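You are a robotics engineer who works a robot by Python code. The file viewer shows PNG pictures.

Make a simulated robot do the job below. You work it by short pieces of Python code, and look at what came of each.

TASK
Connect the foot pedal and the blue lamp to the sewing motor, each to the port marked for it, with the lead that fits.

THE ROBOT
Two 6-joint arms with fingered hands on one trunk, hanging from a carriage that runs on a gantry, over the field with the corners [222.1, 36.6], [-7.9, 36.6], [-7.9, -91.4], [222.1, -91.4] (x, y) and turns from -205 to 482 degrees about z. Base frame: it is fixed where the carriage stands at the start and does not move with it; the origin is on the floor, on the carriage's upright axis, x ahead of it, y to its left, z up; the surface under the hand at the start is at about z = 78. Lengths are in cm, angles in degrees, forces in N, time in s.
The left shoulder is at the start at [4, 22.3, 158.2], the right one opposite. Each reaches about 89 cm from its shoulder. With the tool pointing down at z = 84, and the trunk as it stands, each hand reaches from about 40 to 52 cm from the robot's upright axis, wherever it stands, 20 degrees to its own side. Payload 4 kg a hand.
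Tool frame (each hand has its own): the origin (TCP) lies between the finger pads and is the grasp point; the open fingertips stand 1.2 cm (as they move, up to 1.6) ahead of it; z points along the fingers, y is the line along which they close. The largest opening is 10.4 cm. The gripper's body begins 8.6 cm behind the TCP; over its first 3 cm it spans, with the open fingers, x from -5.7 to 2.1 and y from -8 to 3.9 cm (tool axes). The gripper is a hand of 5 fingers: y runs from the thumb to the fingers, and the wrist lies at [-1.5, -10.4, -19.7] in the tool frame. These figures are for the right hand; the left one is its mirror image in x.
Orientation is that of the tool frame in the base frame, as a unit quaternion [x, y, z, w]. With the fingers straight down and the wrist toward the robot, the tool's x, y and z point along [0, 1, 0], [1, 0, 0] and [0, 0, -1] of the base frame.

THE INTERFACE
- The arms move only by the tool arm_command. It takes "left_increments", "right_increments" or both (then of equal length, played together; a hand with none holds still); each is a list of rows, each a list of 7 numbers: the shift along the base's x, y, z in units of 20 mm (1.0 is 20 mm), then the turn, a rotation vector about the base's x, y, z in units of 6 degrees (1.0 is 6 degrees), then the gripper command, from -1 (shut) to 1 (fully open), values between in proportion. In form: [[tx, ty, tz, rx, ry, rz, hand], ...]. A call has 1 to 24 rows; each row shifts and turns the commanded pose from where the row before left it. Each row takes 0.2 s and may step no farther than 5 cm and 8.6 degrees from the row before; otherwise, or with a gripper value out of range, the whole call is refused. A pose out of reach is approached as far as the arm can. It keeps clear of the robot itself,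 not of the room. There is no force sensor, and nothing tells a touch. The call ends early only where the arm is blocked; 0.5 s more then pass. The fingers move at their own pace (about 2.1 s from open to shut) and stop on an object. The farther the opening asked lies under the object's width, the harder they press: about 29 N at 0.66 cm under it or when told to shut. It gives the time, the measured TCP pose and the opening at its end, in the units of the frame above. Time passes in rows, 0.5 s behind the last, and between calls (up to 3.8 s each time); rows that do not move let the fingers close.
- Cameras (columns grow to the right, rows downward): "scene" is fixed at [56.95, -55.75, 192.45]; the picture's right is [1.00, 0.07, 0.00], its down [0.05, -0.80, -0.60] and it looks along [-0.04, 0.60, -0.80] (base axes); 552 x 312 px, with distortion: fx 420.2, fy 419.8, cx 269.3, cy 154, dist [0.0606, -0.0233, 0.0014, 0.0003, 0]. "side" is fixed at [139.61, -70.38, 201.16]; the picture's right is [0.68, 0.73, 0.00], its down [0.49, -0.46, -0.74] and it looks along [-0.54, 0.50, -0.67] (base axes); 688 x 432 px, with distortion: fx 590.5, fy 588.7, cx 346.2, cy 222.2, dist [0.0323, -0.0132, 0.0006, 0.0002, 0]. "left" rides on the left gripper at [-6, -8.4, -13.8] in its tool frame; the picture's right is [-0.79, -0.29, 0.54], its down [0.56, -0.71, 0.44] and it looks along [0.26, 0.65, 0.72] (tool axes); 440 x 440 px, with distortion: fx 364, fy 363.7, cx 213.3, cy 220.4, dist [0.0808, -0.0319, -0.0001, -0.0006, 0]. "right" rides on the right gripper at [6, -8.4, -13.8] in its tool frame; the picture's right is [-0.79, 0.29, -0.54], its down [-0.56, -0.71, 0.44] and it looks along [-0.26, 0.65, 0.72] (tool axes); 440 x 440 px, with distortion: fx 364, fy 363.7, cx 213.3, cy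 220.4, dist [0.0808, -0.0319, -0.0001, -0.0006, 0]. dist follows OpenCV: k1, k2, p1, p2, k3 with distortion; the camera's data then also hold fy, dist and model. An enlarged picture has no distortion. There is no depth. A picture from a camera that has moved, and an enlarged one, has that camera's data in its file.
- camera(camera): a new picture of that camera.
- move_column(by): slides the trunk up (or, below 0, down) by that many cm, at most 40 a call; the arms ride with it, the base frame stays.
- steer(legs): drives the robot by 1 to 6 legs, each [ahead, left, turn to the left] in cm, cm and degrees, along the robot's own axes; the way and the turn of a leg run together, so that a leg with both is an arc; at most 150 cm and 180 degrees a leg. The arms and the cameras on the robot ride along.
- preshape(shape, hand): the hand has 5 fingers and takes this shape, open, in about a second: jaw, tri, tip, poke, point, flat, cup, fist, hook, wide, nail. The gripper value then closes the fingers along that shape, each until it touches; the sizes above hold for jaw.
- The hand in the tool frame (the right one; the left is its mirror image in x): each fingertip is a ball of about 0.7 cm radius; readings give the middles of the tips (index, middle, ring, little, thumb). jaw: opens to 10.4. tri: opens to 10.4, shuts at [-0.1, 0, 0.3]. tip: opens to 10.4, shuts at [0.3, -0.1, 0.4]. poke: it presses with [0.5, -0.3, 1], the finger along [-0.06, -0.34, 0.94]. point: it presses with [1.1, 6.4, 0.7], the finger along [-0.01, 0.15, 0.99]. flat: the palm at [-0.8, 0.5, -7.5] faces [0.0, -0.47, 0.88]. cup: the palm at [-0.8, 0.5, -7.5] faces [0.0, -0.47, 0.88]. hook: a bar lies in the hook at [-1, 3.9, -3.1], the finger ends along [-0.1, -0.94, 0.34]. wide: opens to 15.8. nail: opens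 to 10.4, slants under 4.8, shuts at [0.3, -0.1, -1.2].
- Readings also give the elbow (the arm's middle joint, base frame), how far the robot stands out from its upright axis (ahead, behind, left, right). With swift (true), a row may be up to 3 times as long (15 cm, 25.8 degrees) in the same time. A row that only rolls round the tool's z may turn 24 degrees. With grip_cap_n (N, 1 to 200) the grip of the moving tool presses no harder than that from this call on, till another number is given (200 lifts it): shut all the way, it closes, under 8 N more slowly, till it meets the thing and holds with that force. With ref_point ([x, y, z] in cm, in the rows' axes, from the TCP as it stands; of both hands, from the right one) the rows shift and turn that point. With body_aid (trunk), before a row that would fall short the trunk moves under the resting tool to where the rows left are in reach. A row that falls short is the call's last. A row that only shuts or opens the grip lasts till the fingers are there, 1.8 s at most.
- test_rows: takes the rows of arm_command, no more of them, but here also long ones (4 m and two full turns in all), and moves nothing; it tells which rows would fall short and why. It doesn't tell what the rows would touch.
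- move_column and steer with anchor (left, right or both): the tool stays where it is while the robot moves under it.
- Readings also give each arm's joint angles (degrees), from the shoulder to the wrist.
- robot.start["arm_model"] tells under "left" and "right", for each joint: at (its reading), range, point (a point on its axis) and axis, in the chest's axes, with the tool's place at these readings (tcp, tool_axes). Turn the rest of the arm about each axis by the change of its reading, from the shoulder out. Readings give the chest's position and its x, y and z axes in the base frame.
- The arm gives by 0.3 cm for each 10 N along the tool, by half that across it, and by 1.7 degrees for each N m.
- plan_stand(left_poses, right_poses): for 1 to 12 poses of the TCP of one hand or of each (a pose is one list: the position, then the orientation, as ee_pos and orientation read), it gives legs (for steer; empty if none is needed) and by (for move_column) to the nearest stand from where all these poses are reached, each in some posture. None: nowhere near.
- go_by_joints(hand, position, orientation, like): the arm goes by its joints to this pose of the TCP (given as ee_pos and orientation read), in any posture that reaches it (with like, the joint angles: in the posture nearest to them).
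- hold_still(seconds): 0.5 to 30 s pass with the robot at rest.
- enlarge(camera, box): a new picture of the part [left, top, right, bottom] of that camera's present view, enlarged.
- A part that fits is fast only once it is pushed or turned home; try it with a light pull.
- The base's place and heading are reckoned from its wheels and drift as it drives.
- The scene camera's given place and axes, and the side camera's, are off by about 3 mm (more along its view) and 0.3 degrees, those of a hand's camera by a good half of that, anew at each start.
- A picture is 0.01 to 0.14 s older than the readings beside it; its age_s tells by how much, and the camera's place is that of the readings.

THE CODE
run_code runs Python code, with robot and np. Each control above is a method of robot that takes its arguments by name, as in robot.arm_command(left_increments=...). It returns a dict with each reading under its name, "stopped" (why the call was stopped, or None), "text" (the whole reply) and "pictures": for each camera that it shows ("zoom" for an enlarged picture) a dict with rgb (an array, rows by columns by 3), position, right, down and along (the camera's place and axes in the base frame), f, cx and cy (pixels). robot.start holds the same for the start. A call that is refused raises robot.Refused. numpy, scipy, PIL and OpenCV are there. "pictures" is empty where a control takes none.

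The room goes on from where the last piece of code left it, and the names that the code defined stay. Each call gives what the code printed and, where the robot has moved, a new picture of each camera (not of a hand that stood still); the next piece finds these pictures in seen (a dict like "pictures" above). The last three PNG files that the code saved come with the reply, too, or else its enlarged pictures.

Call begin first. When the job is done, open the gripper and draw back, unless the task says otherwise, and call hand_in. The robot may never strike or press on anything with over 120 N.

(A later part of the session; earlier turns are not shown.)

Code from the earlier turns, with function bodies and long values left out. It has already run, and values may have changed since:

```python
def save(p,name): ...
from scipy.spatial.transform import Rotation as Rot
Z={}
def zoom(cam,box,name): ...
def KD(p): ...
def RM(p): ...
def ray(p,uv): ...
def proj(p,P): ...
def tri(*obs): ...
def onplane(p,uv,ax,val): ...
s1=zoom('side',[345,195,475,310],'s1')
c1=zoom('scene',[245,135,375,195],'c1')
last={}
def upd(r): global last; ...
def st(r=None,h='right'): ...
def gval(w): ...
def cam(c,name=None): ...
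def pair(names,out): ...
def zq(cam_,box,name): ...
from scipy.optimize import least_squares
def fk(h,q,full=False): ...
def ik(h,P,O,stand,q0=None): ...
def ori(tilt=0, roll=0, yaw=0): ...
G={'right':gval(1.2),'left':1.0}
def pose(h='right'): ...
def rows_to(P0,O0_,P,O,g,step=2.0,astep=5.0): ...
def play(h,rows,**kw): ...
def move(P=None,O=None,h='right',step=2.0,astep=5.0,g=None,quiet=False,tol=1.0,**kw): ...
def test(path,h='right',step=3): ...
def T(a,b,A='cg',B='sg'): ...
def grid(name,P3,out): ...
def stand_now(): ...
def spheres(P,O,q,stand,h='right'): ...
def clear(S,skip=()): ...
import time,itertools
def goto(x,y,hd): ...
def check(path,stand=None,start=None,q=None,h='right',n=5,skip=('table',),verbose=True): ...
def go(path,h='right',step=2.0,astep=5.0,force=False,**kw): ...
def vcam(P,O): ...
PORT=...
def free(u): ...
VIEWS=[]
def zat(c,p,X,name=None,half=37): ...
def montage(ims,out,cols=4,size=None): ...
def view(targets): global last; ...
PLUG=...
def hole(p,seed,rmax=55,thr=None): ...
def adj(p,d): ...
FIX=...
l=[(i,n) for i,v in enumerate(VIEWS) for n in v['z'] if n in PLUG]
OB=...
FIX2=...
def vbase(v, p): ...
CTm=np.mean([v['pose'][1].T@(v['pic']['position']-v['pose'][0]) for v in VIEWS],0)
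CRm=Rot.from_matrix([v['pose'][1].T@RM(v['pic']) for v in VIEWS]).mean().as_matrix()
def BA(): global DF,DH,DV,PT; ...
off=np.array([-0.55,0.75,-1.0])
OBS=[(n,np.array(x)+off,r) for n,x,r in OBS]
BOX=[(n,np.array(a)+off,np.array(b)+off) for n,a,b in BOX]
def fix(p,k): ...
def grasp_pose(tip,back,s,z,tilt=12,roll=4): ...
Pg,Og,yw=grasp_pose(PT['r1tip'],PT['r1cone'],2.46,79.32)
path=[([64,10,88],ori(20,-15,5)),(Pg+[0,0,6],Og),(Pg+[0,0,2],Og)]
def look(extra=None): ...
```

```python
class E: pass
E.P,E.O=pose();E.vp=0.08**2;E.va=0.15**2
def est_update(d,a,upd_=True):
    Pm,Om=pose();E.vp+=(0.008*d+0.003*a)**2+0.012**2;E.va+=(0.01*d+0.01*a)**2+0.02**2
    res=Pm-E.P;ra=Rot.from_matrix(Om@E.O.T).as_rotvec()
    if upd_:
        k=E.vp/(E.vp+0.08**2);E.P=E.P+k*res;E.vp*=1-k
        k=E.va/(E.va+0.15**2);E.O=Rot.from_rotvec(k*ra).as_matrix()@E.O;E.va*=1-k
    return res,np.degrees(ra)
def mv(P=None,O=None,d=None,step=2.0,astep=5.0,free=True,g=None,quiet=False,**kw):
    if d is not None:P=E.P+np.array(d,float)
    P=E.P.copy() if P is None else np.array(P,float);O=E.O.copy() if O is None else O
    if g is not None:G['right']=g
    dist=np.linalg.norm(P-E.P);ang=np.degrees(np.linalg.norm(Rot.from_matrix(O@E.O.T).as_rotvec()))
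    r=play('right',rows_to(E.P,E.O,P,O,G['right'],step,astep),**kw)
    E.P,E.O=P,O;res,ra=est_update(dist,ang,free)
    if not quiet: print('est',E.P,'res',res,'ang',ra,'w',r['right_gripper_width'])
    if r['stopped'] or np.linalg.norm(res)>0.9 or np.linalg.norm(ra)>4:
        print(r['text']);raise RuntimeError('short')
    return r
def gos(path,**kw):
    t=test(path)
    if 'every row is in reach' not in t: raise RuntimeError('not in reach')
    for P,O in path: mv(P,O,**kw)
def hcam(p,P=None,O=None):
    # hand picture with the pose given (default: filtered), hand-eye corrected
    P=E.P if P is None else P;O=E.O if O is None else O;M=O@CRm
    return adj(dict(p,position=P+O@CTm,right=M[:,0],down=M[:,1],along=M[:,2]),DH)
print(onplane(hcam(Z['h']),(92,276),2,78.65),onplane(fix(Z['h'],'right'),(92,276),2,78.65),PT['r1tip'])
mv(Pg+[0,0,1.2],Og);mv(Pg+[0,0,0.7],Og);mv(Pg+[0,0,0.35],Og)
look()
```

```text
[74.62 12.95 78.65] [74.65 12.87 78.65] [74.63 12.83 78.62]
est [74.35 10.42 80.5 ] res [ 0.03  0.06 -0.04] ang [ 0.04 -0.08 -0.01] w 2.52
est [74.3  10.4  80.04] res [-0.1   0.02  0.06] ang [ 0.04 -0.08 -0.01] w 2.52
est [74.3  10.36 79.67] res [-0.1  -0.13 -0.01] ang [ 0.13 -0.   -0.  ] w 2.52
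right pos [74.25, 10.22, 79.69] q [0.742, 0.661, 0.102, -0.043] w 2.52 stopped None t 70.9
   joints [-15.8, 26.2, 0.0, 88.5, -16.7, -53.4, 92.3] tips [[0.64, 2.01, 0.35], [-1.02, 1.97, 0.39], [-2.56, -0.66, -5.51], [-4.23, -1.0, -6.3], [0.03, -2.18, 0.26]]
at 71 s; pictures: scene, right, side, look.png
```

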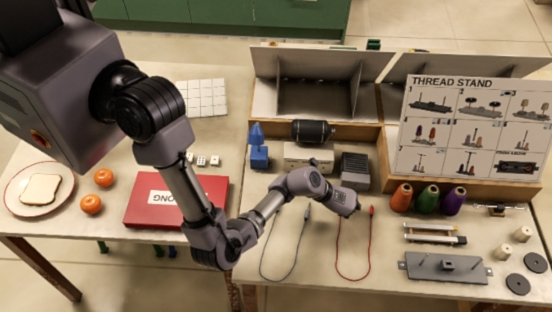

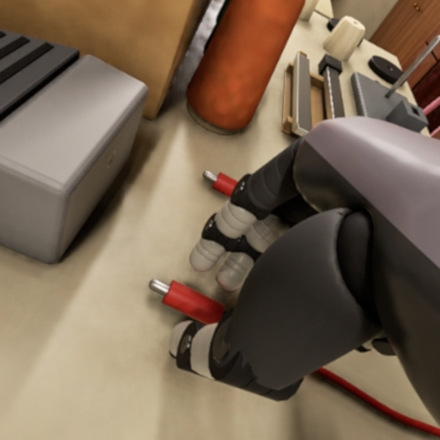

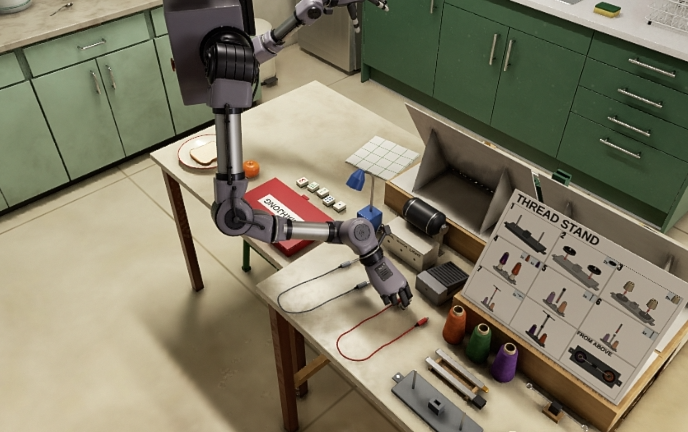

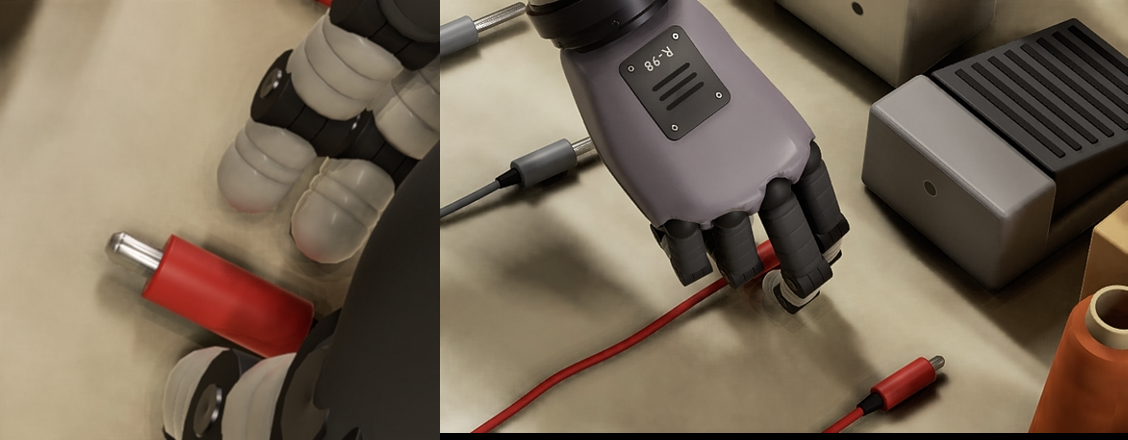

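```python
mv(Pg+[0,0,0.15],Og,free=False);st()
mv(Pg,Og,free=False);st()
zq('right',[110,195,270,355],'h0')
r=mv(g=-1,free=False,grip_cap_n=8);st()
r=mv(g=-1,free=False);st()
look();pair(['h0','h','s'],'look')
```

```text
est [74.33 10.39 79.47] res [ 0.06 -0.03 -0.03] ang [ 0.04 -0.08 -0.01] w 2.52
right pos [74.39, 10.36, 79.44] q [0.742, 0.661, 0.102, -0.043] w 2.52 stopped None t 71.3
   joints [-15.7, 26.0, 0.0, 88.0, -16.9, -53.0, 92.4] tips [[0.64, 2.01, 0.35], [-1.02, 1.97, 0.39], [-2.56, -0.66, -5.51], [-4.23, -1.0, -6.3], [0.03, -2.18, 0.26]]
est [74.33 10.39 79.32] res [0.1  0.1  0.07] ang [ 0.04 -0.08 -0.01] w 2.52
right pos [74.43, 10.49, 79.39] q [0.742, 0.661, 0.102, -0.043] w 2.52 stopped None t 71.8
   joints [-15.5, 25.8, 0.0, 87.7, -17.0, -52.9, 92.3] tips [[0.64, 2.01, 0.35], [-1.02, 1.97, 0.39], [-2.56, -0.66, -5.51], [-4.23, -1.0, -6.3], [0.03, -2.18, 0.26]]
est [74.33 10.39 79.32] res [0.15 0.02 0.08] ang [-0.05 -0.16  0.06] w 0.18
right pos [74.48, 10.41, 79.4] q [0.742, 0.662, 0.102, -0.042] w 0.18 stopped None t 72.9
   joints [-15.5, 25.9, 0.0, 87.8, -17.1, -52.9, 92.4] tips [[0.55, 0.8, 0.46], [-0.96, 0.9, 0.41], [-2.56, -0.66, -5.51], [-4.23, -1.0, -6.3], [-0.03, -1.31, 0.35]]
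est [74.33 10.39 79.32] res [ 0.05 -0.12  0.07] ang [-0.04 -0.16 -0.02] w 0.67
right pos [74.38, 10.27, 79.39] q [0.742, 0.661, 0.102, -0.042] w 0.67 stopped None t 73.6
   joints [-15.5, 25.9, 0.0, 87.7, -17.1, -52.8, 92.4] tips [[0.63, 0.77, 0.35], [-1.02, 0.93, 0.44], [-2.7, -0.76, -6.08], [-4.2, -0.88, -6.59], [-0.05, -1.16, 0.24]]
right pos [74.38, 10.27, 79.39] q [0.742, 0.661, 0.102, -0.042] w 0.67 stopped None t 74.1
   joints [-15.5, 25.9, 0.0, 87.7, -17.1, -52.8, 92.4] tips [[0.63, 0.77, 0.35], [-1.02, 0.93, 0.44], [-2.66, -0.67, -6.13], [-4.2, -0.88, -6.59], [-0.05, -1.16, 0.24]]
at 74 s; pictures: scene, right, side, look.png
```

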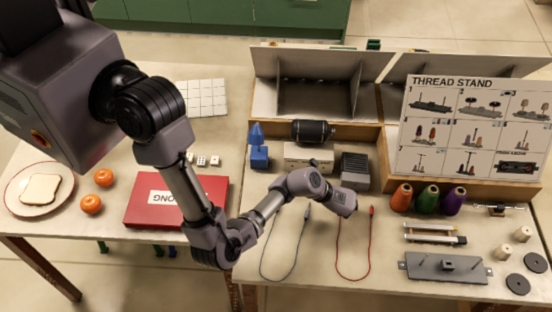

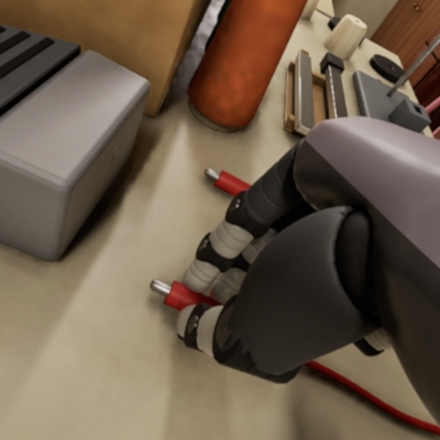

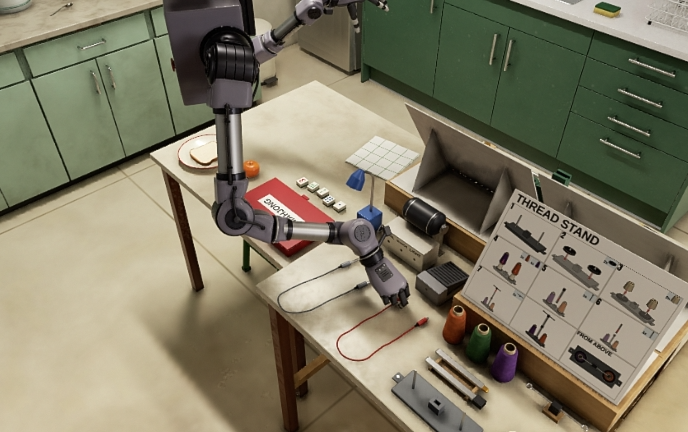

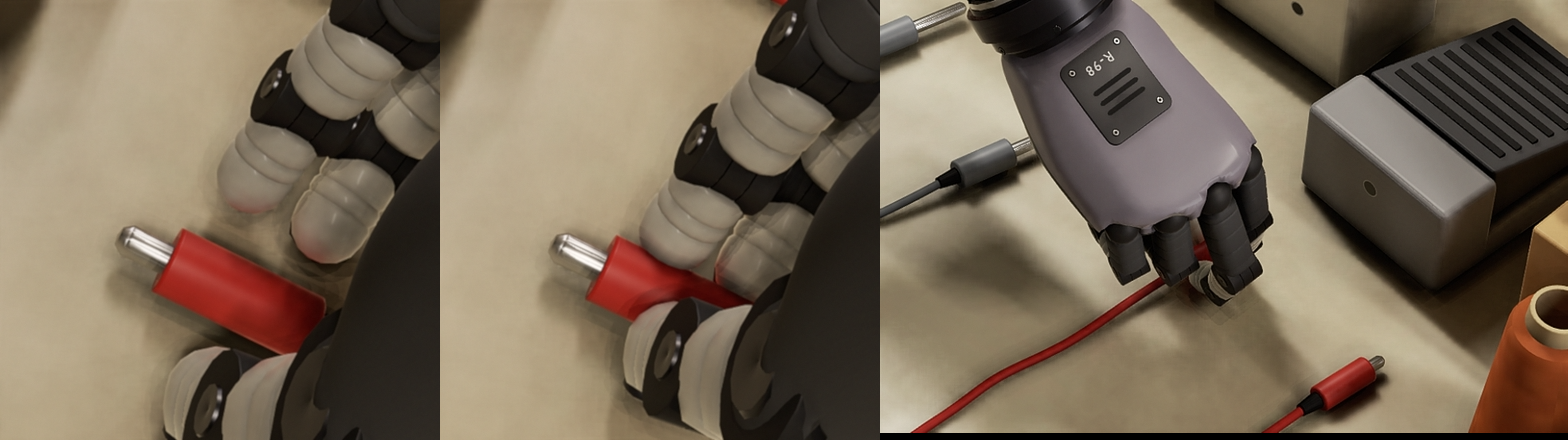

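```python
mv(g=gval(2.2),free=False)
Og=ori(8,4,yw)
mv(Pg+[0,0,0.15],Og)
ims=[]
for z in [79.3,79.2,79.1,79.0,78.9]:
    mv([Pg[0],Pg[1],z],Og,free=False);print('   ',last['right_fingertips'][:2],last['right_fingertips'][4])
    ims.append(zq('right',[140,225,260,345],'h'))
montage(ims,'look',3)
```

```text
est [74.33 10.39 79.32] res [ 0.05 -0.13  0.09] ang [-0.04 -0.16 -0.02] w 2.65
est [74.34 10.36 79.46] res [ 0.02 -0.12 -0.03] ang [ 0.2  -0.1   0.32] w 2.33
est [74.33 10.39 79.3 ] res [0.15 0.09 0.08] ang [ 0.27 -0.19  0.32] w 2.16
    [[0.7, 1.89, 0.39], [-1.05, 1.75, 0.37]] [0.04, -1.91, 0.35]
est [74.33 10.39 79.2 ] res [0.16 0.1  0.17] ang [ 0.26 -0.19  0.4 ] w 2.17
    [[0.7, 1.89, 0.39], [-1.05, 1.75, 0.37]] [0.04, -1.91, 0.35]
est [74.33 10.39 79.1 ] res [0.14 0.07 0.19] ang [ 0.35 -0.11  0.41] w 2.44
    [[0.7, 1.89, 0.39], [-1.05, 1.75, 0.37]] [-0.01, -1.89, 0.24]
est [74.33 10.39 79.  ] res [0.14 0.11 0.29] ang [0.15 0.32 0.18] w 2.13
    [[0.7, 1.89, 0.39], [-1.05, 1.75, 0.37]] [-0.09, -1.88, 0.25]
est [74.33 10.39 78.9 ] res [0.14 0.11 0.39] ang [-0.02  0.33  0.17] w 2.13
    [[0.7, 1.89, 0.39], [-1.05, 1.75, 0.37]] [-0.09, -1.88, 0.25]
at 79 s; pictures: scene, right, side, look.png
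```

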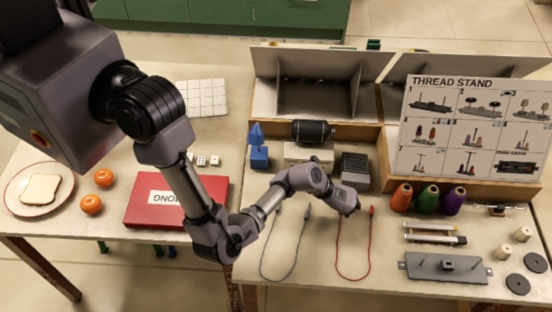

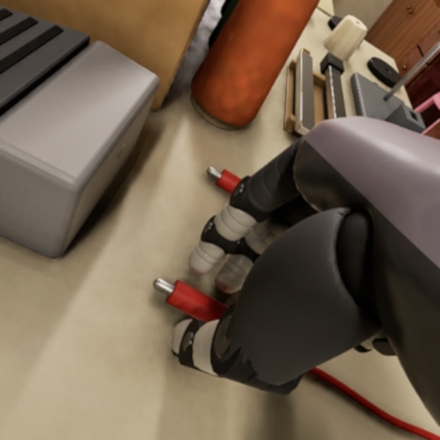

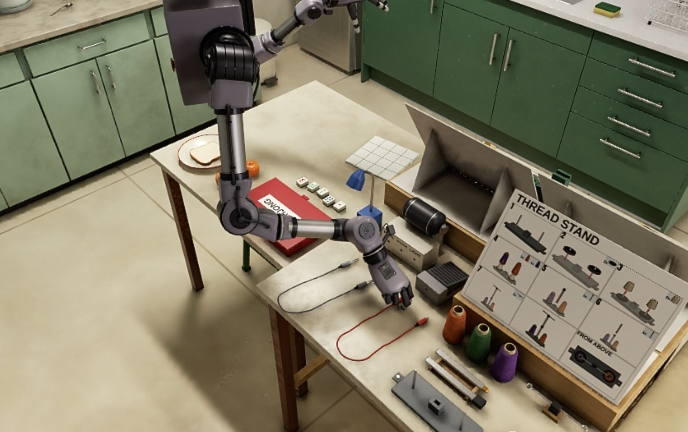

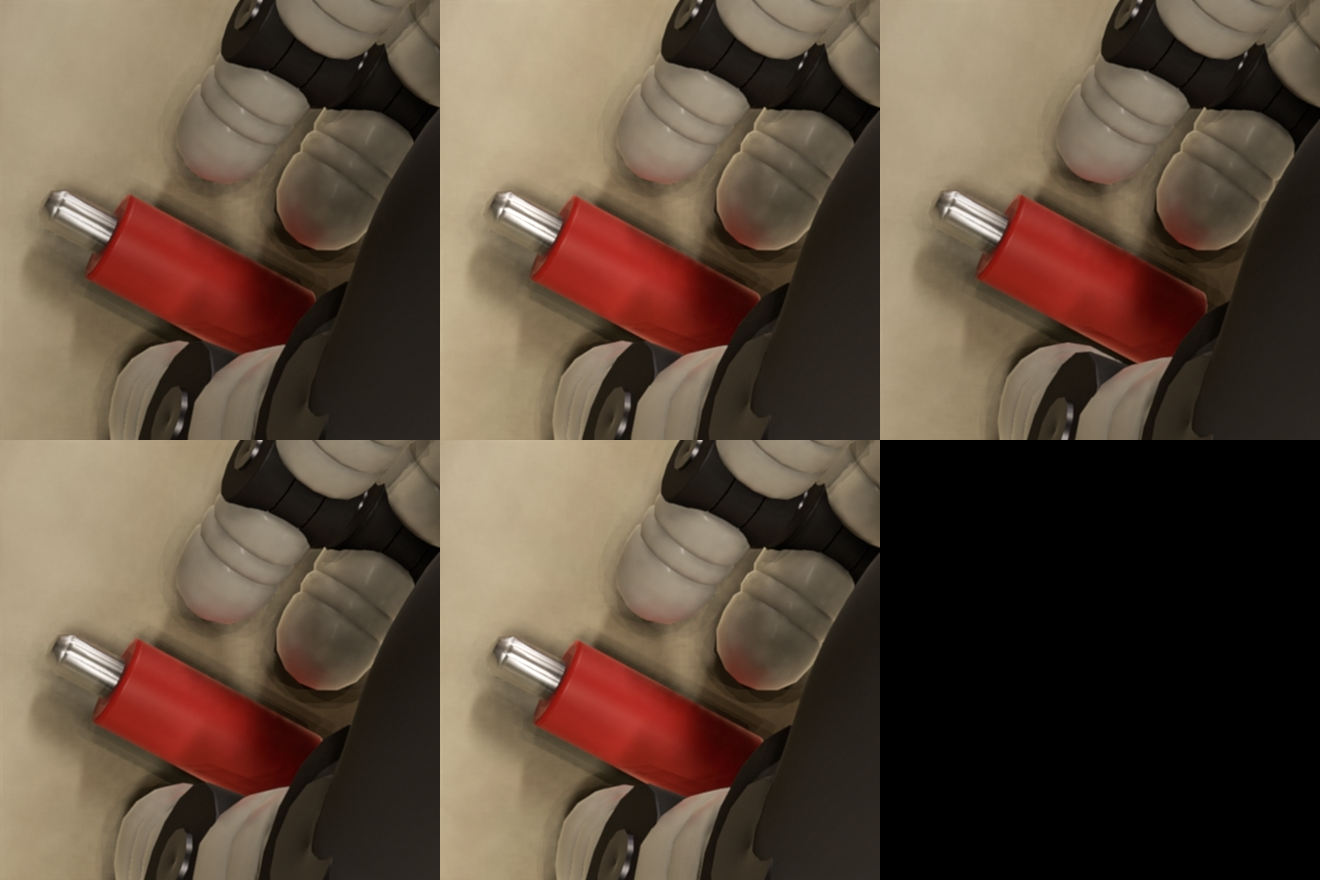

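```python
mv(Pg+[0,0,0.3],free=False)
Og=ori(8,0,yw)
mv(Pg+[-0.1,0,0.3],Og)
for z in [79.35,79.25,79.15]:
    mv([Pg[0]-0.1,Pg[1],z],Og,free=False);print('   ',last['right_fingertips'][:2],last['right_fingertips'][4])
zq('right',[140,225,260,345],'h0')
r=mv(g=-1,free=False,grip_cap_n=8);st()
r=mv(g=-1,free=False);st()
zq('right',[140,225,260,345],'h');pair(['h0','h'],'look')
```

```text
est [74.33 10.39 79.62] res [ 0.12 -0.   -0.09] ang [ 0.13  0.01 -0.  ] w 2.31
est [74.28 10.43 79.63] res [0.15 0.1  0.04] ang [-0.28  0.1  -0.04] w 2.27
est [74.23 10.39 79.35] res [ 0.08  0.08 -0.03] ang [-0.2   0.02 -0.04] w 2.27
    [[0.7, 1.89, 0.39], [-1.05, 1.75, 0.37]] [-0.02, -1.78, 0.36]
est [74.23 10.39 79.25] res [0.06 0.11 0.07] ang [-0.21 -0.14 -0.06] w 2.26
    [[0.7, 1.89, 0.39], [-1.05, 1.75, 0.37]] [-0.02, -1.78, 0.36]
est [74.23 10.39 79.15] res [0.07 0.1  0.21] ang [-0.21 -0.15  0.02] w 2.23
    [[0.7, 1.89, 0.39], [-1.05, 1.75, 0.37]] [-0.02, -1.78, 0.36]
est [74.23 10.39 79.15] res [0.06 0.11 0.17] ang [-0.05 -0.16  0.02] w 0.58
right pos [74.29, 10.5, 79.32] q [0.747, 0.661, 0.053, -0.045] w 0.58 stopped None t 83.2
   joints [-12.8, 26.3, 0.0, 88.1, -10.7, -59.0, 85.7] tips [[0.64, 0.89, 0.39], [-1.02, 1.06, 0.38], [-2.65, -0.66, -5.97], [-4.19, -1.03, -6.61], [0.0, -1.12, 0.29]]
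est [74.23 10.39 79.15] res [0.06 0.11 0.17] ang [-0.05 -0.16  0.02] w 0.57
right pos [74.29, 10.5, 79.32] q [0.747, 0.661, 0.053, -0.045] w 0.57 stopped None t 83.8
   joints [-12.8, 26.3, 0.0, 88.1, -10.7, -59.0, 85.7] tips [[0.64, 0.89, 0.39], [-1.02, 1.06, 0.38], [-2.8, -0.6, -6.37], [-4.18, -0.87, -6.9], [0.0, -1.12, 0.29]]
at 84 s; pictures: scene, right, side, look.png
```

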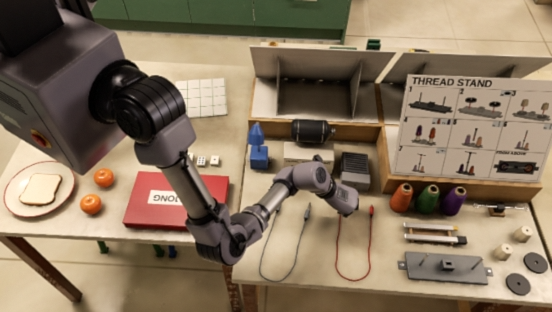

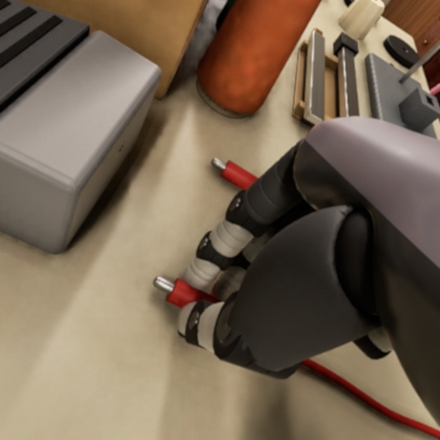

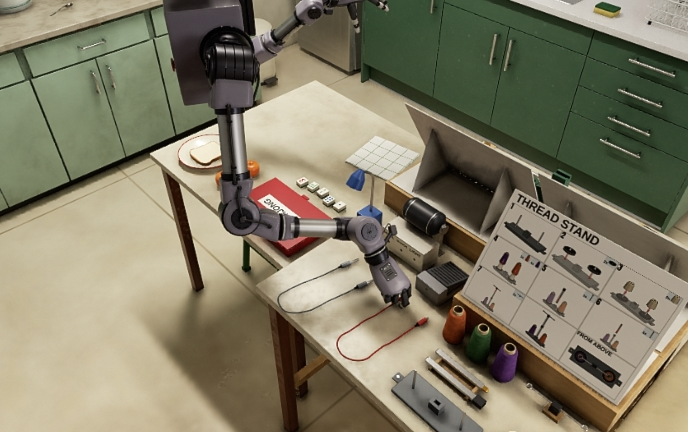

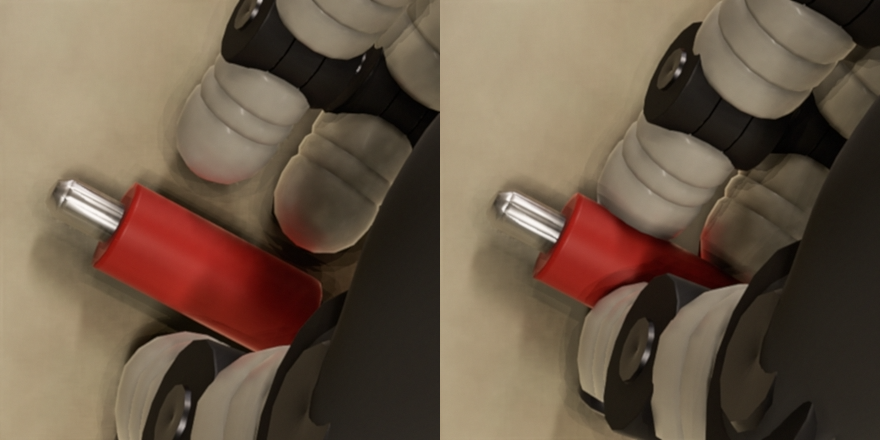

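```python
HB=[140,225,260,345]
Z['h0']=Z['h'];TABLEPOSE=(np.array([74.3,10.48,79.32]),E.O.copy())
mv(d=[0,0,1.4],step=0.5);zq('right',HB,'h1');st()
mv(grip_cap_n=15);mv();zq('right',HB,'h2');st()
montage([Z['h0'],Z['h1'],Z['h2']],'look',3)
```

```text
est [74.23 10.38 80.54] res [ 0.01 -0.04 -0.04] ang [-0.2   0.02 -0.13] w 0.55
right pos [74.24, 10.35, 80.51] q [0.748, 0.66, 0.051, -0.045] w 0.55 stopped None t 84.7
   joints [-13.7, 27.6, 0.0, 91.0, -9.3, -61.2, 85.7] tips [[0.64, 0.89, 0.39], [-1.02, 1.06, 0.38], [-2.67, -0.45, -6.51], [-4.2, -0.72, -7.09], [0.0, -1.12, 0.29]]
est [74.24 10.37 80.52] res [ 0.02 -0.02 -0.05] ang [-0.14  0.02 -0.09] w 0.41
est [74.24 10.37 80.52] res [ 0.01 -0.01 -0.03] ang [-0.1   0.01 -0.07] w 0.02
right pos [74.25, 10.36, 80.49] q [0.748, 0.66, 0.051, -0.045] w 0.02 stopped None t 86.1
   joints [-13.7, 27.6, 0.0, 90.9, -9.3, -61.1, 85.7] tips [[0.65, 0.54, 0.42], [-1.01, 0.22, 0.29], [-2.53, -0.78, -5.59], [-4.23, -1.0, -6.27], [-0.02, -0.4, 0.33]]
at 87 s; pictures: scene, right, side, look.png
```

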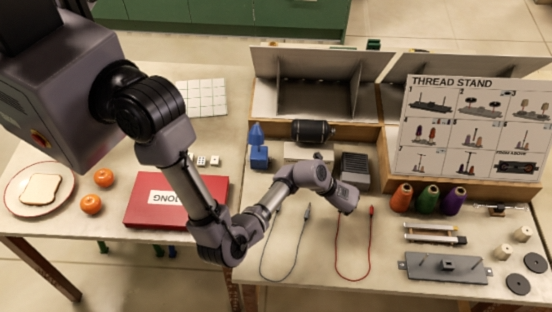

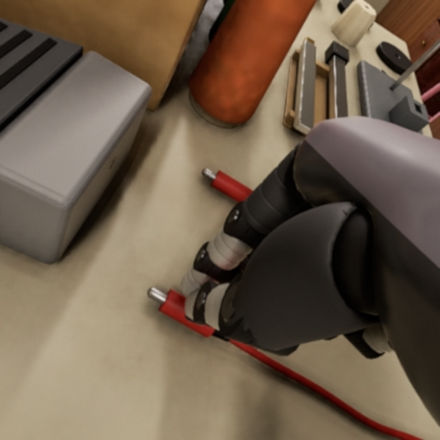

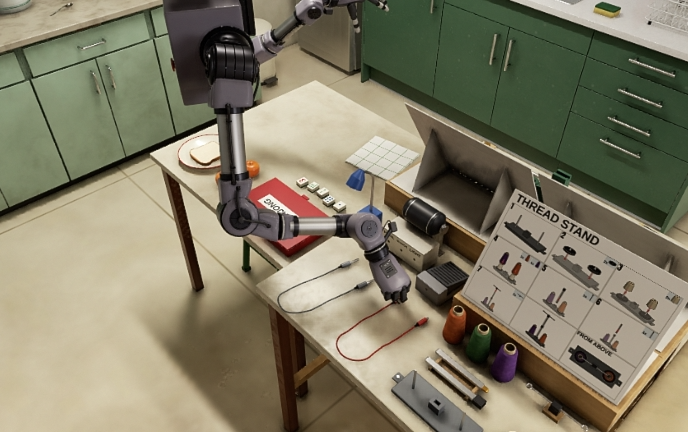

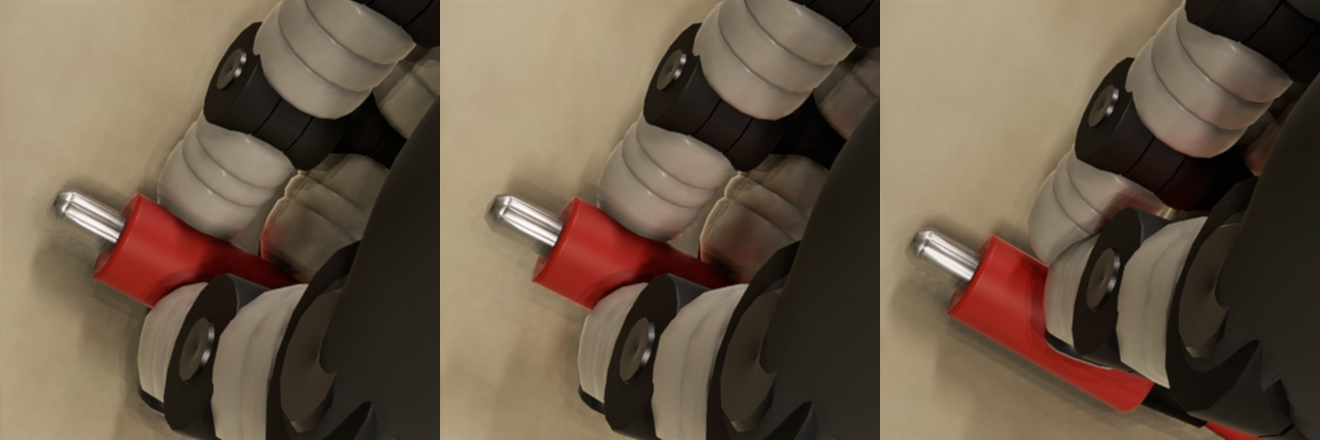

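```python
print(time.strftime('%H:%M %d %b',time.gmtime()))
mv(g=gval(2.4),grip_cap_n=8)
p=zq('right',HB,'h');
mv(d=[0,0,0.0]);save(p,'look')
```

```text
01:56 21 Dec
est [74.24 10.37 80.51] res [ 0.01 -0.01 -0.04] ang [-0.08  0.01 -0.05] w 2.29
est [74.24 10.37 80.5 ] res [ 0.01 -0.01 -0.03] ang [-0.07  0.01 -0.04] w 2.3
Traceback (most recent call last):
  File "code33", line 5, in <module>
    mv(d=[0,0,0.0]);save(p,'look')
                    ~~~~^^^^^^^^^^
  File "code1", line 4, in save
    Image.fromarray(np.asarray(p['rgb']).astype(np.uint8)).save(name)
    ~~~~~~~~~~~~~~~~~~~~~~~~~~~~~~~~~~~~~~~~~~~~~~~~~~~~~~~~~~~^^^^^^
ValueError: unknown file extension:
at 90 s; pictures: scene, right, side, 183_zoom.png
```

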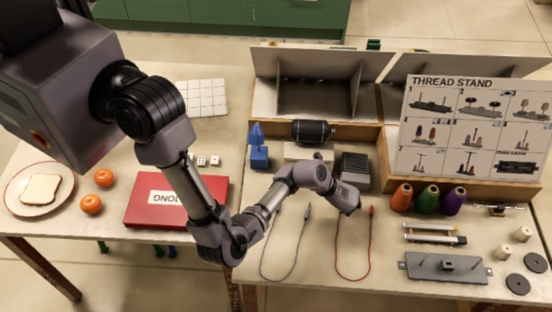

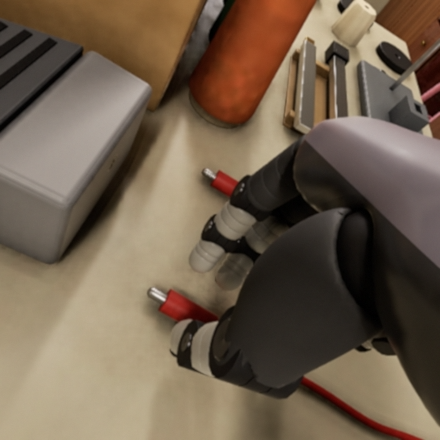

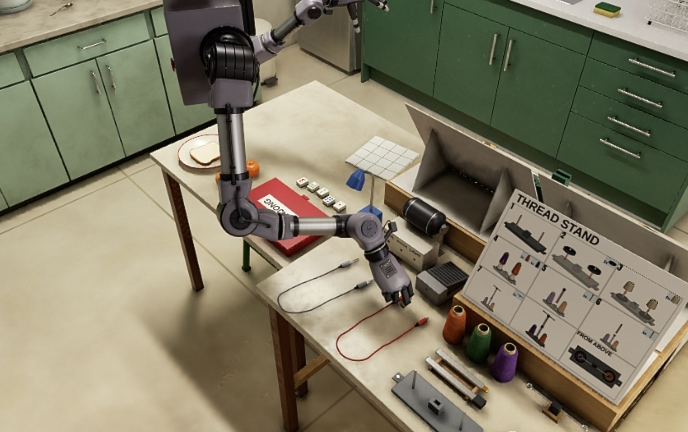

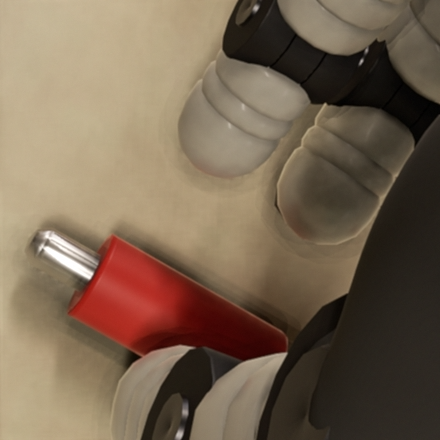

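```python
p=hcam(Z['h']);tip=onplane(p,(35,243),2,78.65);a=onplane(p,(112,236),2,78.95);b=onplane(p,(283,331),2,78.95);print(tip,a,b,np.degrees(np.arctan2(*(a-b)[:2])))
Pg,Og,yw=grasp_pose(tip,tip+b-a,2.5,79.2,0,2);print(Pg,yw)
mv(Pg+[0,0,1.2],Og);mv(Pg+[0,0,0.4],Og)
for z in [79.35,79.2,79.05]:
    mv([Pg[0],Pg[1],z],Og,free=False);print('   ',last['right_fingertips'][:2],last['right_fingertips'][4])
ims=[zq('right',HB,'h0')]
r=mv(g=-1,free=False,grip_cap_n=8);st()
r=mv(g=-1,free=False);st();ims.append(zq('right',HB,'h1'))
mv(d=[0,0,0.65],step=0.4,free=False);ims.append(zq('right',HB,'h1'));st()
for f in [11,15]:
    mv(grip_cap_n=f,free=False);mv(free=False);ims.append(zq('right',HB,'h2'));st()
    if last['right_gripper_width']<0.3:break
montage(ims,'look',3)
```

```text
[74.33 12.65 78.65] [74.68 11.74 78.95] [74.29  9.06 78.95] 8.287664775448048
[73.97 10.18 79.2 ] -8.287664775448043
est [73.99 10.18 80.41] res [0.09 0.01 0.03] ang [-0.01  0.21  0.42] w 2.3
est [73.94 10.19 79.6 ] res [-0.14  0.04 -0.  ] ang [0.07 0.13 0.42] w 2.3
est [73.97 10.18 79.35] res [0.   0.12 0.01] ang [ 0.16  0.2  -0.31] w 2.3
    [[0.7, 1.84, 0.39], [-0.98, 1.92, 0.37]] [0.05, -2.0, 0.33]
est [73.97 10.18 79.2 ] res [ 0.1  -0.05  0.04] ang [ 0.    0.21 -0.31] w 2.3
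    [[0.7, 1.84, 0.39], [-0.98, 1.92, 0.37]] [0.05, -2.0, 0.33]
est [73.97 10.18 79.05] res [0.01 0.06 0.25] ang [ 0.16  0.2  -0.15] w 2.3
    [[0.7, 1.84, 0.39], [-0.98, 1.92, 0.37]] [0.05, -2.0, 0.33]
est [73.97 10.18 79.05] res [0.09 0.22 0.24] ang [ 0.29 -0.3   0.02] w 0.13
right pos [74.06, 10.4, 79.29] q [0.756, 0.654, 0.015, 0.013] w 0.13 stopped None t 94.5
   joints [-8.8, 22.8, 0.0, 85.8, -16.7, -66.4, 81.5] tips [[0.58, 0.59, 0.52], [-0.97, 0.78, 0.36], [-2.6, -0.72, -5.72], [-4.22, -1.02, -6.32], [-0.1, -1.42, 0.39]]
est [73.97 10.18 79.05] res [0.09 0.22 0.22] ang [ 0.2  -0.37 -0.14] w 0.21
right pos [74.06, 10.4, 79.27] q [0.757, 0.653, 0.015, 0.014] w 0.21 stopped None t 95.2
   joints [-8.8, 22.7, 0.0, 85.8, -16.8, -66.4, 81.6] tips [[0.58, 0.65, 0.49], [-1.01, 0.78, 0.3], [-2.58, -0.73, -6.31], [-4.21, -0.84, -6.71], [-0.09, -1.37, 0.31]]
est [73.97 10.18 79.7 ] res [ 0.05 -0.05  0.07] ang [ 0.13 -0.28 -0.15] w 0.25
right pos [74.02, 10.13, 79.77] q [0.757, 0.653, 0.014, 0.014] w 0.25 stopped None t 96.0
   joints [-9.2, 23.1, 0.0, 86.8, -16.4, -67.2, 81.5] tips [[0.58, 0.65, 0.49], [-1.01, 0.78, 0.3], [-2.71, -0.48, -6.59], [-4.3, -0.74, -7.12], [-0.09, -1.37, 0.31]]
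est [73.97 10.18 79.7 ] res [ 0.03 -0.02  0.06] ang [ 0.13 -0.28 -0.15] w 0.01
est [73.97 10.18 79.7 ] res [0.21 0.   0.3 ] ang [ 0.27 -0.46  0.02] w 0.0
right pos [74.18, 10.18, 80.0] q [0.756, 0.654, 0.016, 0.014] w 0.0 stopped None t 97.3
   joints [-9.2, 23.2, 0.0, 87.1, -16.3, -67.4, 81.4] tips [[0.67, 0.29, 0.4], [-1.01, 0.49, 0.2], [-2.74, -0.47, -6.23], [-4.33, -0.85, -6.84], [-0.03, -0.69, 0.11]]
at 97 s; pictures: scene, right, side, look.png
```

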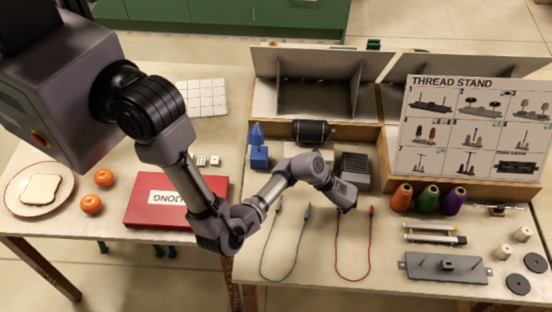

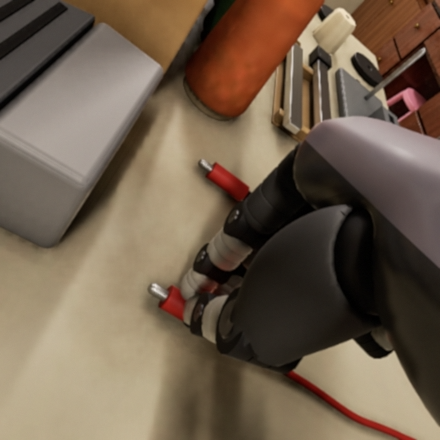

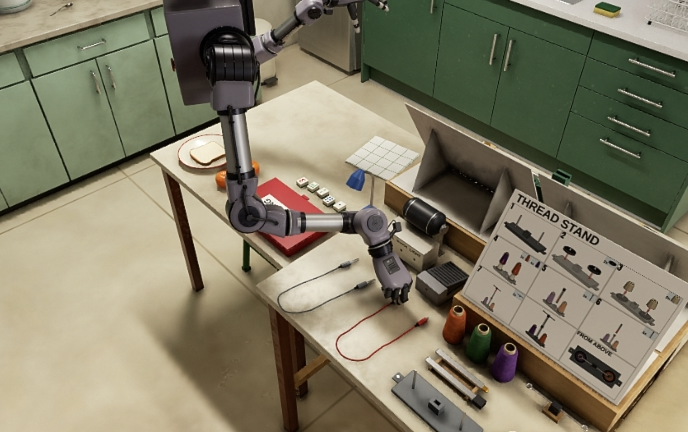

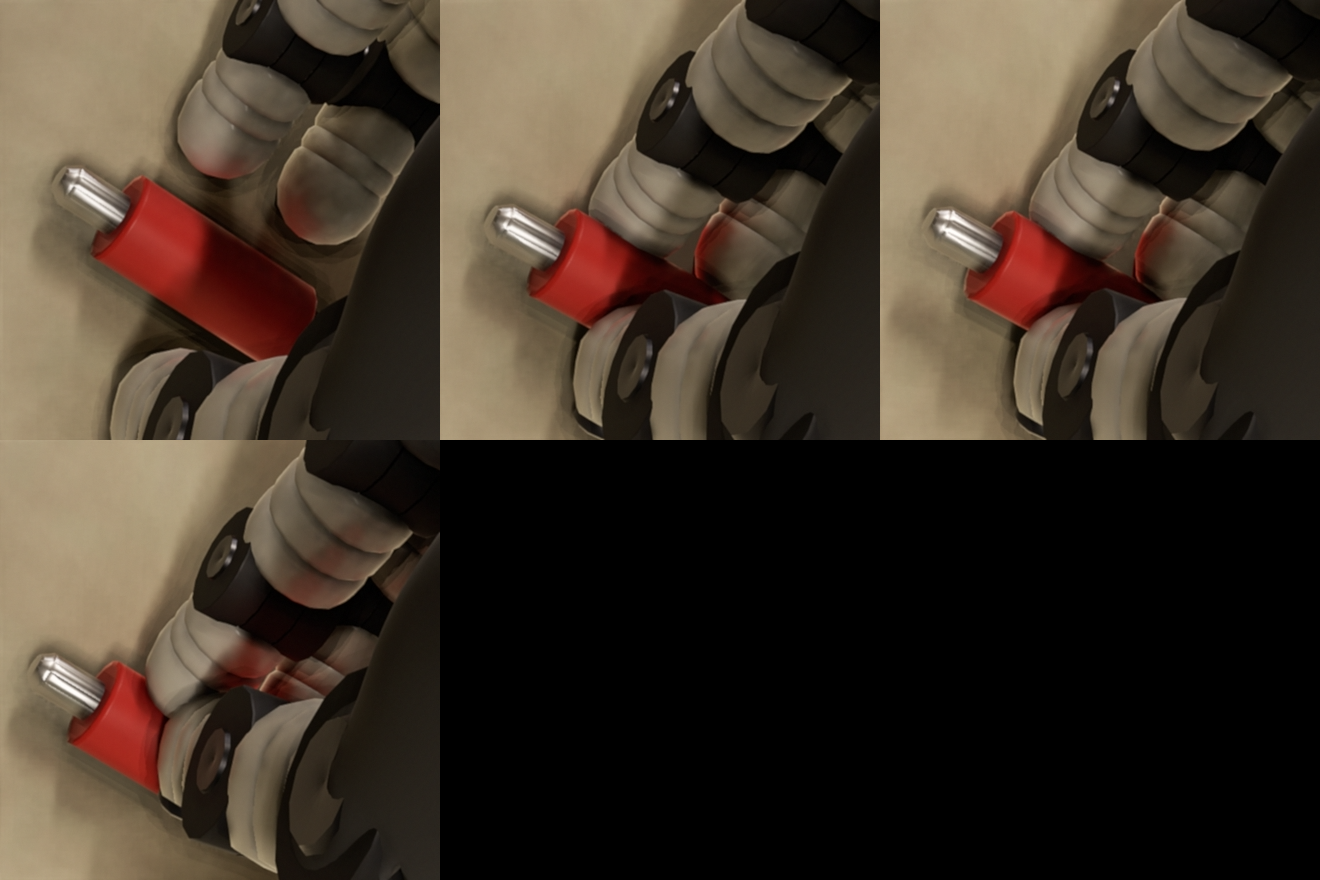

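```python
mv(d=[0,0,3],free=False)
upd(robot.preshape(shape='nail',hand='right'))
mv(g=gval(2.4),grip_cap_n=5);mv();mv();st()
mv(Pg+[0,0,1.0],ori(8,0,yw))
look()
```

```text
est [73.97 10.18 82.7 ] res [0.   0.06 0.03] ang [ 0.38 -0.22 -0.14] w 0.0
est [73.97 10.2  82.71] res [0.   0.05 0.02] ang [ 0.21 -0.21 -0.14] w 2.42
est [73.97 10.21 82.71] res [0.   0.04 0.01] ang [ 0.14 -0.14 -0.1 ] w 2.43
est [73.97 10.21 82.71] res [0.   0.02 0.01] ang [ 0.11 -0.1  -0.07] w 2.43
right pos [73.97, 10.23, 82.72] q [0.757, 0.653, 0.014, 0.013] w 2.43 stopped None t 102.3
   joints [-10.4, 25.4, 0.0, 93.2, -13.8, -72.5, 80.5] tips [[0.83, 1.91, -1.08], [-0.96, -0.4, -4.66], [-2.62, -0.74, -5.52], [-4.17, -1.06, -6.19], [0.12, -2.01, -1.4]]
est [73.96 10.14 80.23] res [-0.03 -0.1   0.08] ang [0.05 0.   0.08] w 2.43
right pos [73.93, 10.11, 80.29] q [0.754, 0.653, 0.053, -0.046] w 2.43 stopped None t 103.7
   joints [-13.9, 27.0, 0.0, 91.0, -10.2, -61.6, 86.9] tips [[0.83, 1.91, -1.08], [-0.96, -0.4, -4.66], [-2.62, -0.74, -5.52], [-4.17, -1.06, -6.19], [0.12, -2.01, -1.4]]
at 104 s; pictures: scene, right, side, look.png
```

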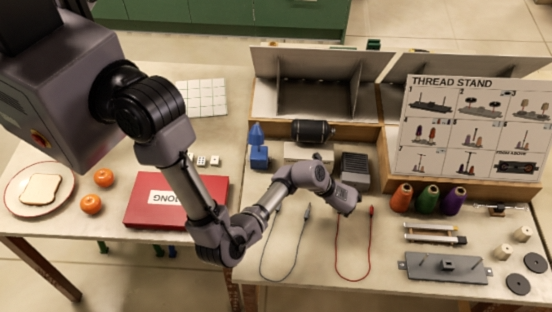

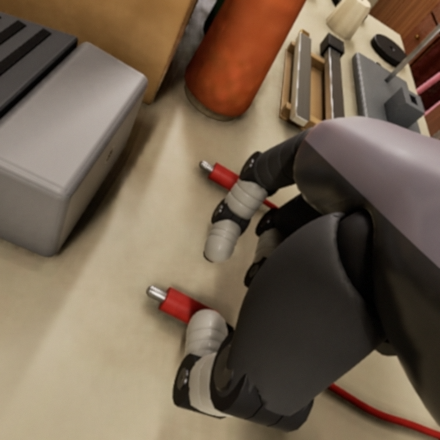

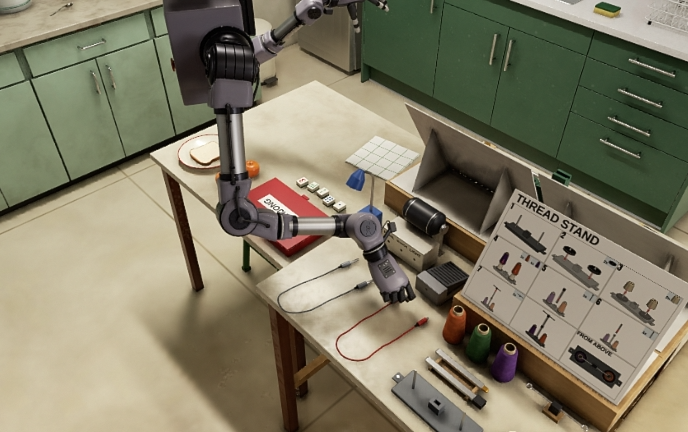

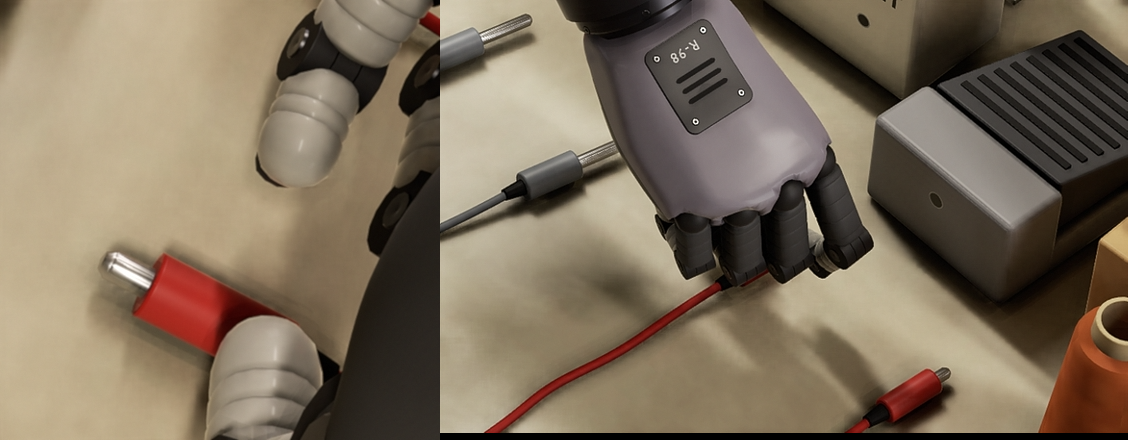

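```python
p=hcam(Z['h']);tip=onplane(p,(105,261),2,78.65);a=onplane(p,(166,254),2,78.95);b=onplane(p,(298,322),2,78.95);print(tip,a,b,np.degrees(np.arctan2(*(a-b)[:2])))
Pg,Og,yw=grasp_pose(tip,tip+b-a,2.68,77.6,8,0);Pg[0]+=0.08;print(Pg,yw)
print(clear(spheres(Pg,Og,last['right_joint angles'],stand_now())))
mv(Pg+[0,0,1.6],Og);mv(Pg+[0,0,0.7],Og)
for z in [78.0,77.85,77.7,77.55,77.4]:
    r=mv([Pg[0],Pg[1],z],Og,free=False);print('   ',last['right_fingertips'][0],last['right_fingertips'][4])
    if r['right_ee_pos'][2]-z>0.2:break
look()
```

```text
[74.01 12.55 78.65] [74.39 11.6  78.95] [74.04  8.91 78.95] 7.482831409289056
[73.74  9.89 77.6 ] -7.482831409288752
{'table': (2.1, 10), 'pedal': (5.4, 8), 'mbox': (7.8, 0)}
est [73.75  9.89 79.19] res [ 0.02  0.02 -0.05] ang [-0.05 -0.14  0.16] w 2.43
est [73.73  9.88 78.32] res [-0.07 -0.02  0.1 ] ang [-0.05 -0.14  0.16] w 2.43
est [73.74  9.89 78.  ] res [ 0.12 -0.07 -0.07] ang [-0.05 -0.14  0.16] w 2.43
    [0.83, 1.91, -1.08] [0.12, -2.01, -1.4]
est [73.74  9.89 77.85] res [0.16 0.09 0.03] ang [-0.05 -0.14  0.16] w 2.43
    [0.83, 1.91, -1.08] [0.12, -2.01, -1.4]
est [73.74  9.89 77.7 ] res [0.07 0.1  0.  ] ang [-0.05 -0.14  0.16] w 2.43
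    [0.83, 1.91, -1.08] [0.12, -2.01, -1.4]
est [73.74  9.89 77.55] res [ 0.02 -0.04  0.01] ang [-0.03  0.04  0.01] w 2.43
    [0.83, 1.91, -1.08] [0.12, -2.01, -1.4]
est [73.74  9.89 77.4 ] res [ 0.04 -0.01  0.12] ang [ 0.04 -0.06  0.16] w 2.44
    [0.83, 1.83, -1.24] [0.12, -2.01, -1.4]
right pos [73.77, 9.89, 77.51] q [0.749, 0.659, 0.053, -0.046] w 2.44 stopped None t 108.1
   joints [-13.0, 25.0, 0.0, 85.2, -12.5, -56.1, 86.9] tips [[0.83, 1.83, -1.24], [-0.96, -0.4, -4.66], [-2.62, -0.74, -5.52], [-4.17, -1.06, -6.19], [0.12, -2.01, -1.4]]
at 108 s; pictures: scene, right, side, look.png
```

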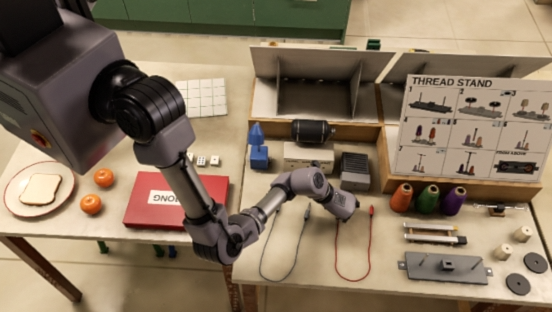

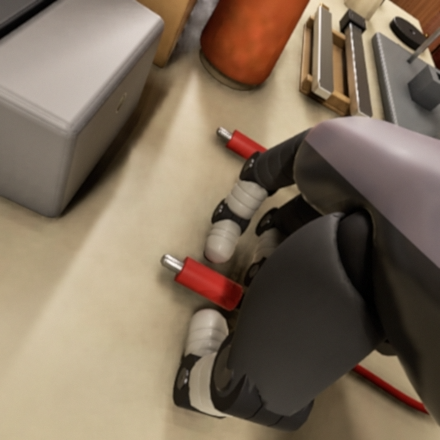

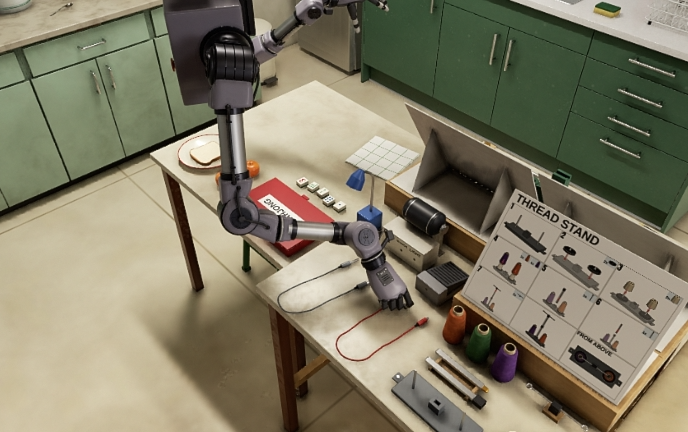

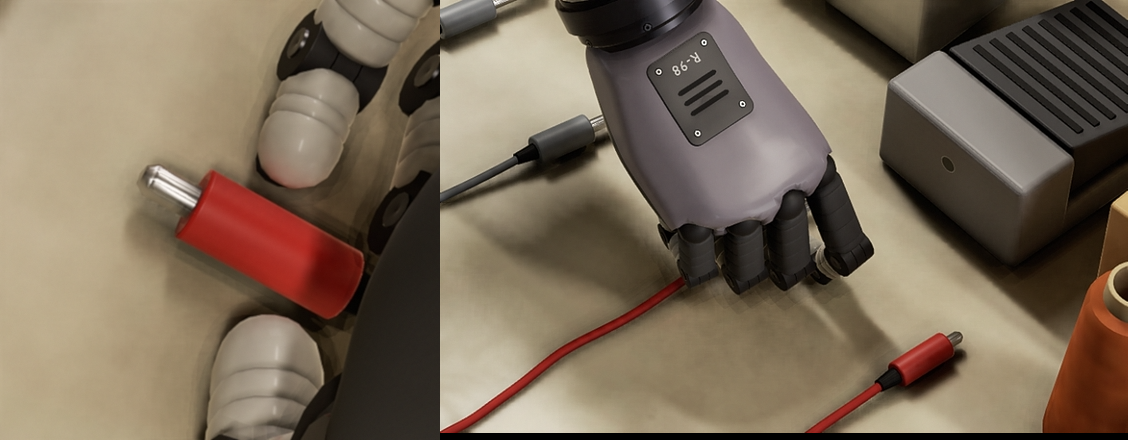

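```python
HB=[150,215,270,335]
def s2(): print('   w',last['right_gripper_width'],last['right_fingertips'][0],last['right_fingertips'][4])
ims=[zq('right',HB,'h0')]
r=mv(g=-1,free=False,grip_cap_n=5);s2()
r=mv(free=False);s2();ims.append(zq('right',HB,'h1'))
mv(d=[0,0,0.6],step=0.4,free=False);ims.append(zq('right',HB,'h1'));s2()
for f in [9,14,20]:
    mv(grip_cap_n=f,free=False);mv(free=False);ims.append(zq('right',HB,'h2'));s2()
    if last['right_gripper_width']<0.3:break
montage(ims,'look',3)
```

```text
est [73.74  9.89 77.4 ] res [ 0.03 -0.02  0.13] ang [ 0.04 -0.06  0.16] w 1.33
   w 1.33 [0.69, 1.12, -1.2] [0.1, -1.48, -1.29]
est [73.74  9.89 77.4 ] res [0.02 0.   0.11] ang [ 0.06  0.12 -0.07] w 0.75
   w 0.75 [0.64, 0.77, -1.3] [0.0, -1.36, -1.4]
est [73.74  9.89 78.  ] res [ 0.08  0.14 -0.05] ang [0.13 0.02 0.17] w 0.66
   w 0.66 [0.64, 0.77, -1.3] [0.06, -1.4, -1.29]
est [73.74  9.89 78.  ] res [ 0.08  0.13 -0.05] ang [0.13 0.02 0.17] w 0.58
est [73.74  9.89 78.  ] res [ 0.09  0.13 -0.04] ang [0.13 0.02 0.17] w 0.5
   w 0.5 [0.62, 0.72, -1.19] [0.0, -1.33, -1.38]
est [73.74  9.89 78.  ] res [ 0.08  0.13 -0.04] ang [0.13 0.02 0.17] w 0.49
est [73.74  9.89 78.  ] res [ 0.08  0.13 -0.05] ang [0.13 0.02 0.17] w 0.48
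   w 0.48 [0.52, 0.69, -1.2] [-0.08, -1.21, -1.31]
est [73.74  9.89 78.  ] res [ 0.08  0.13 -0.05] ang [0.13 0.02 0.17] w 0.42
est [73.74  9.89 78.  ] res [ 0.08  0.13 -0.05] ang [0.13 0.02 0.17] w 0.42
   w 0.42 [0.61, 0.6, -1.2] [-0.06, -1.21, -1.34]
at 113 s; pictures: scene, right, side, look.png
```

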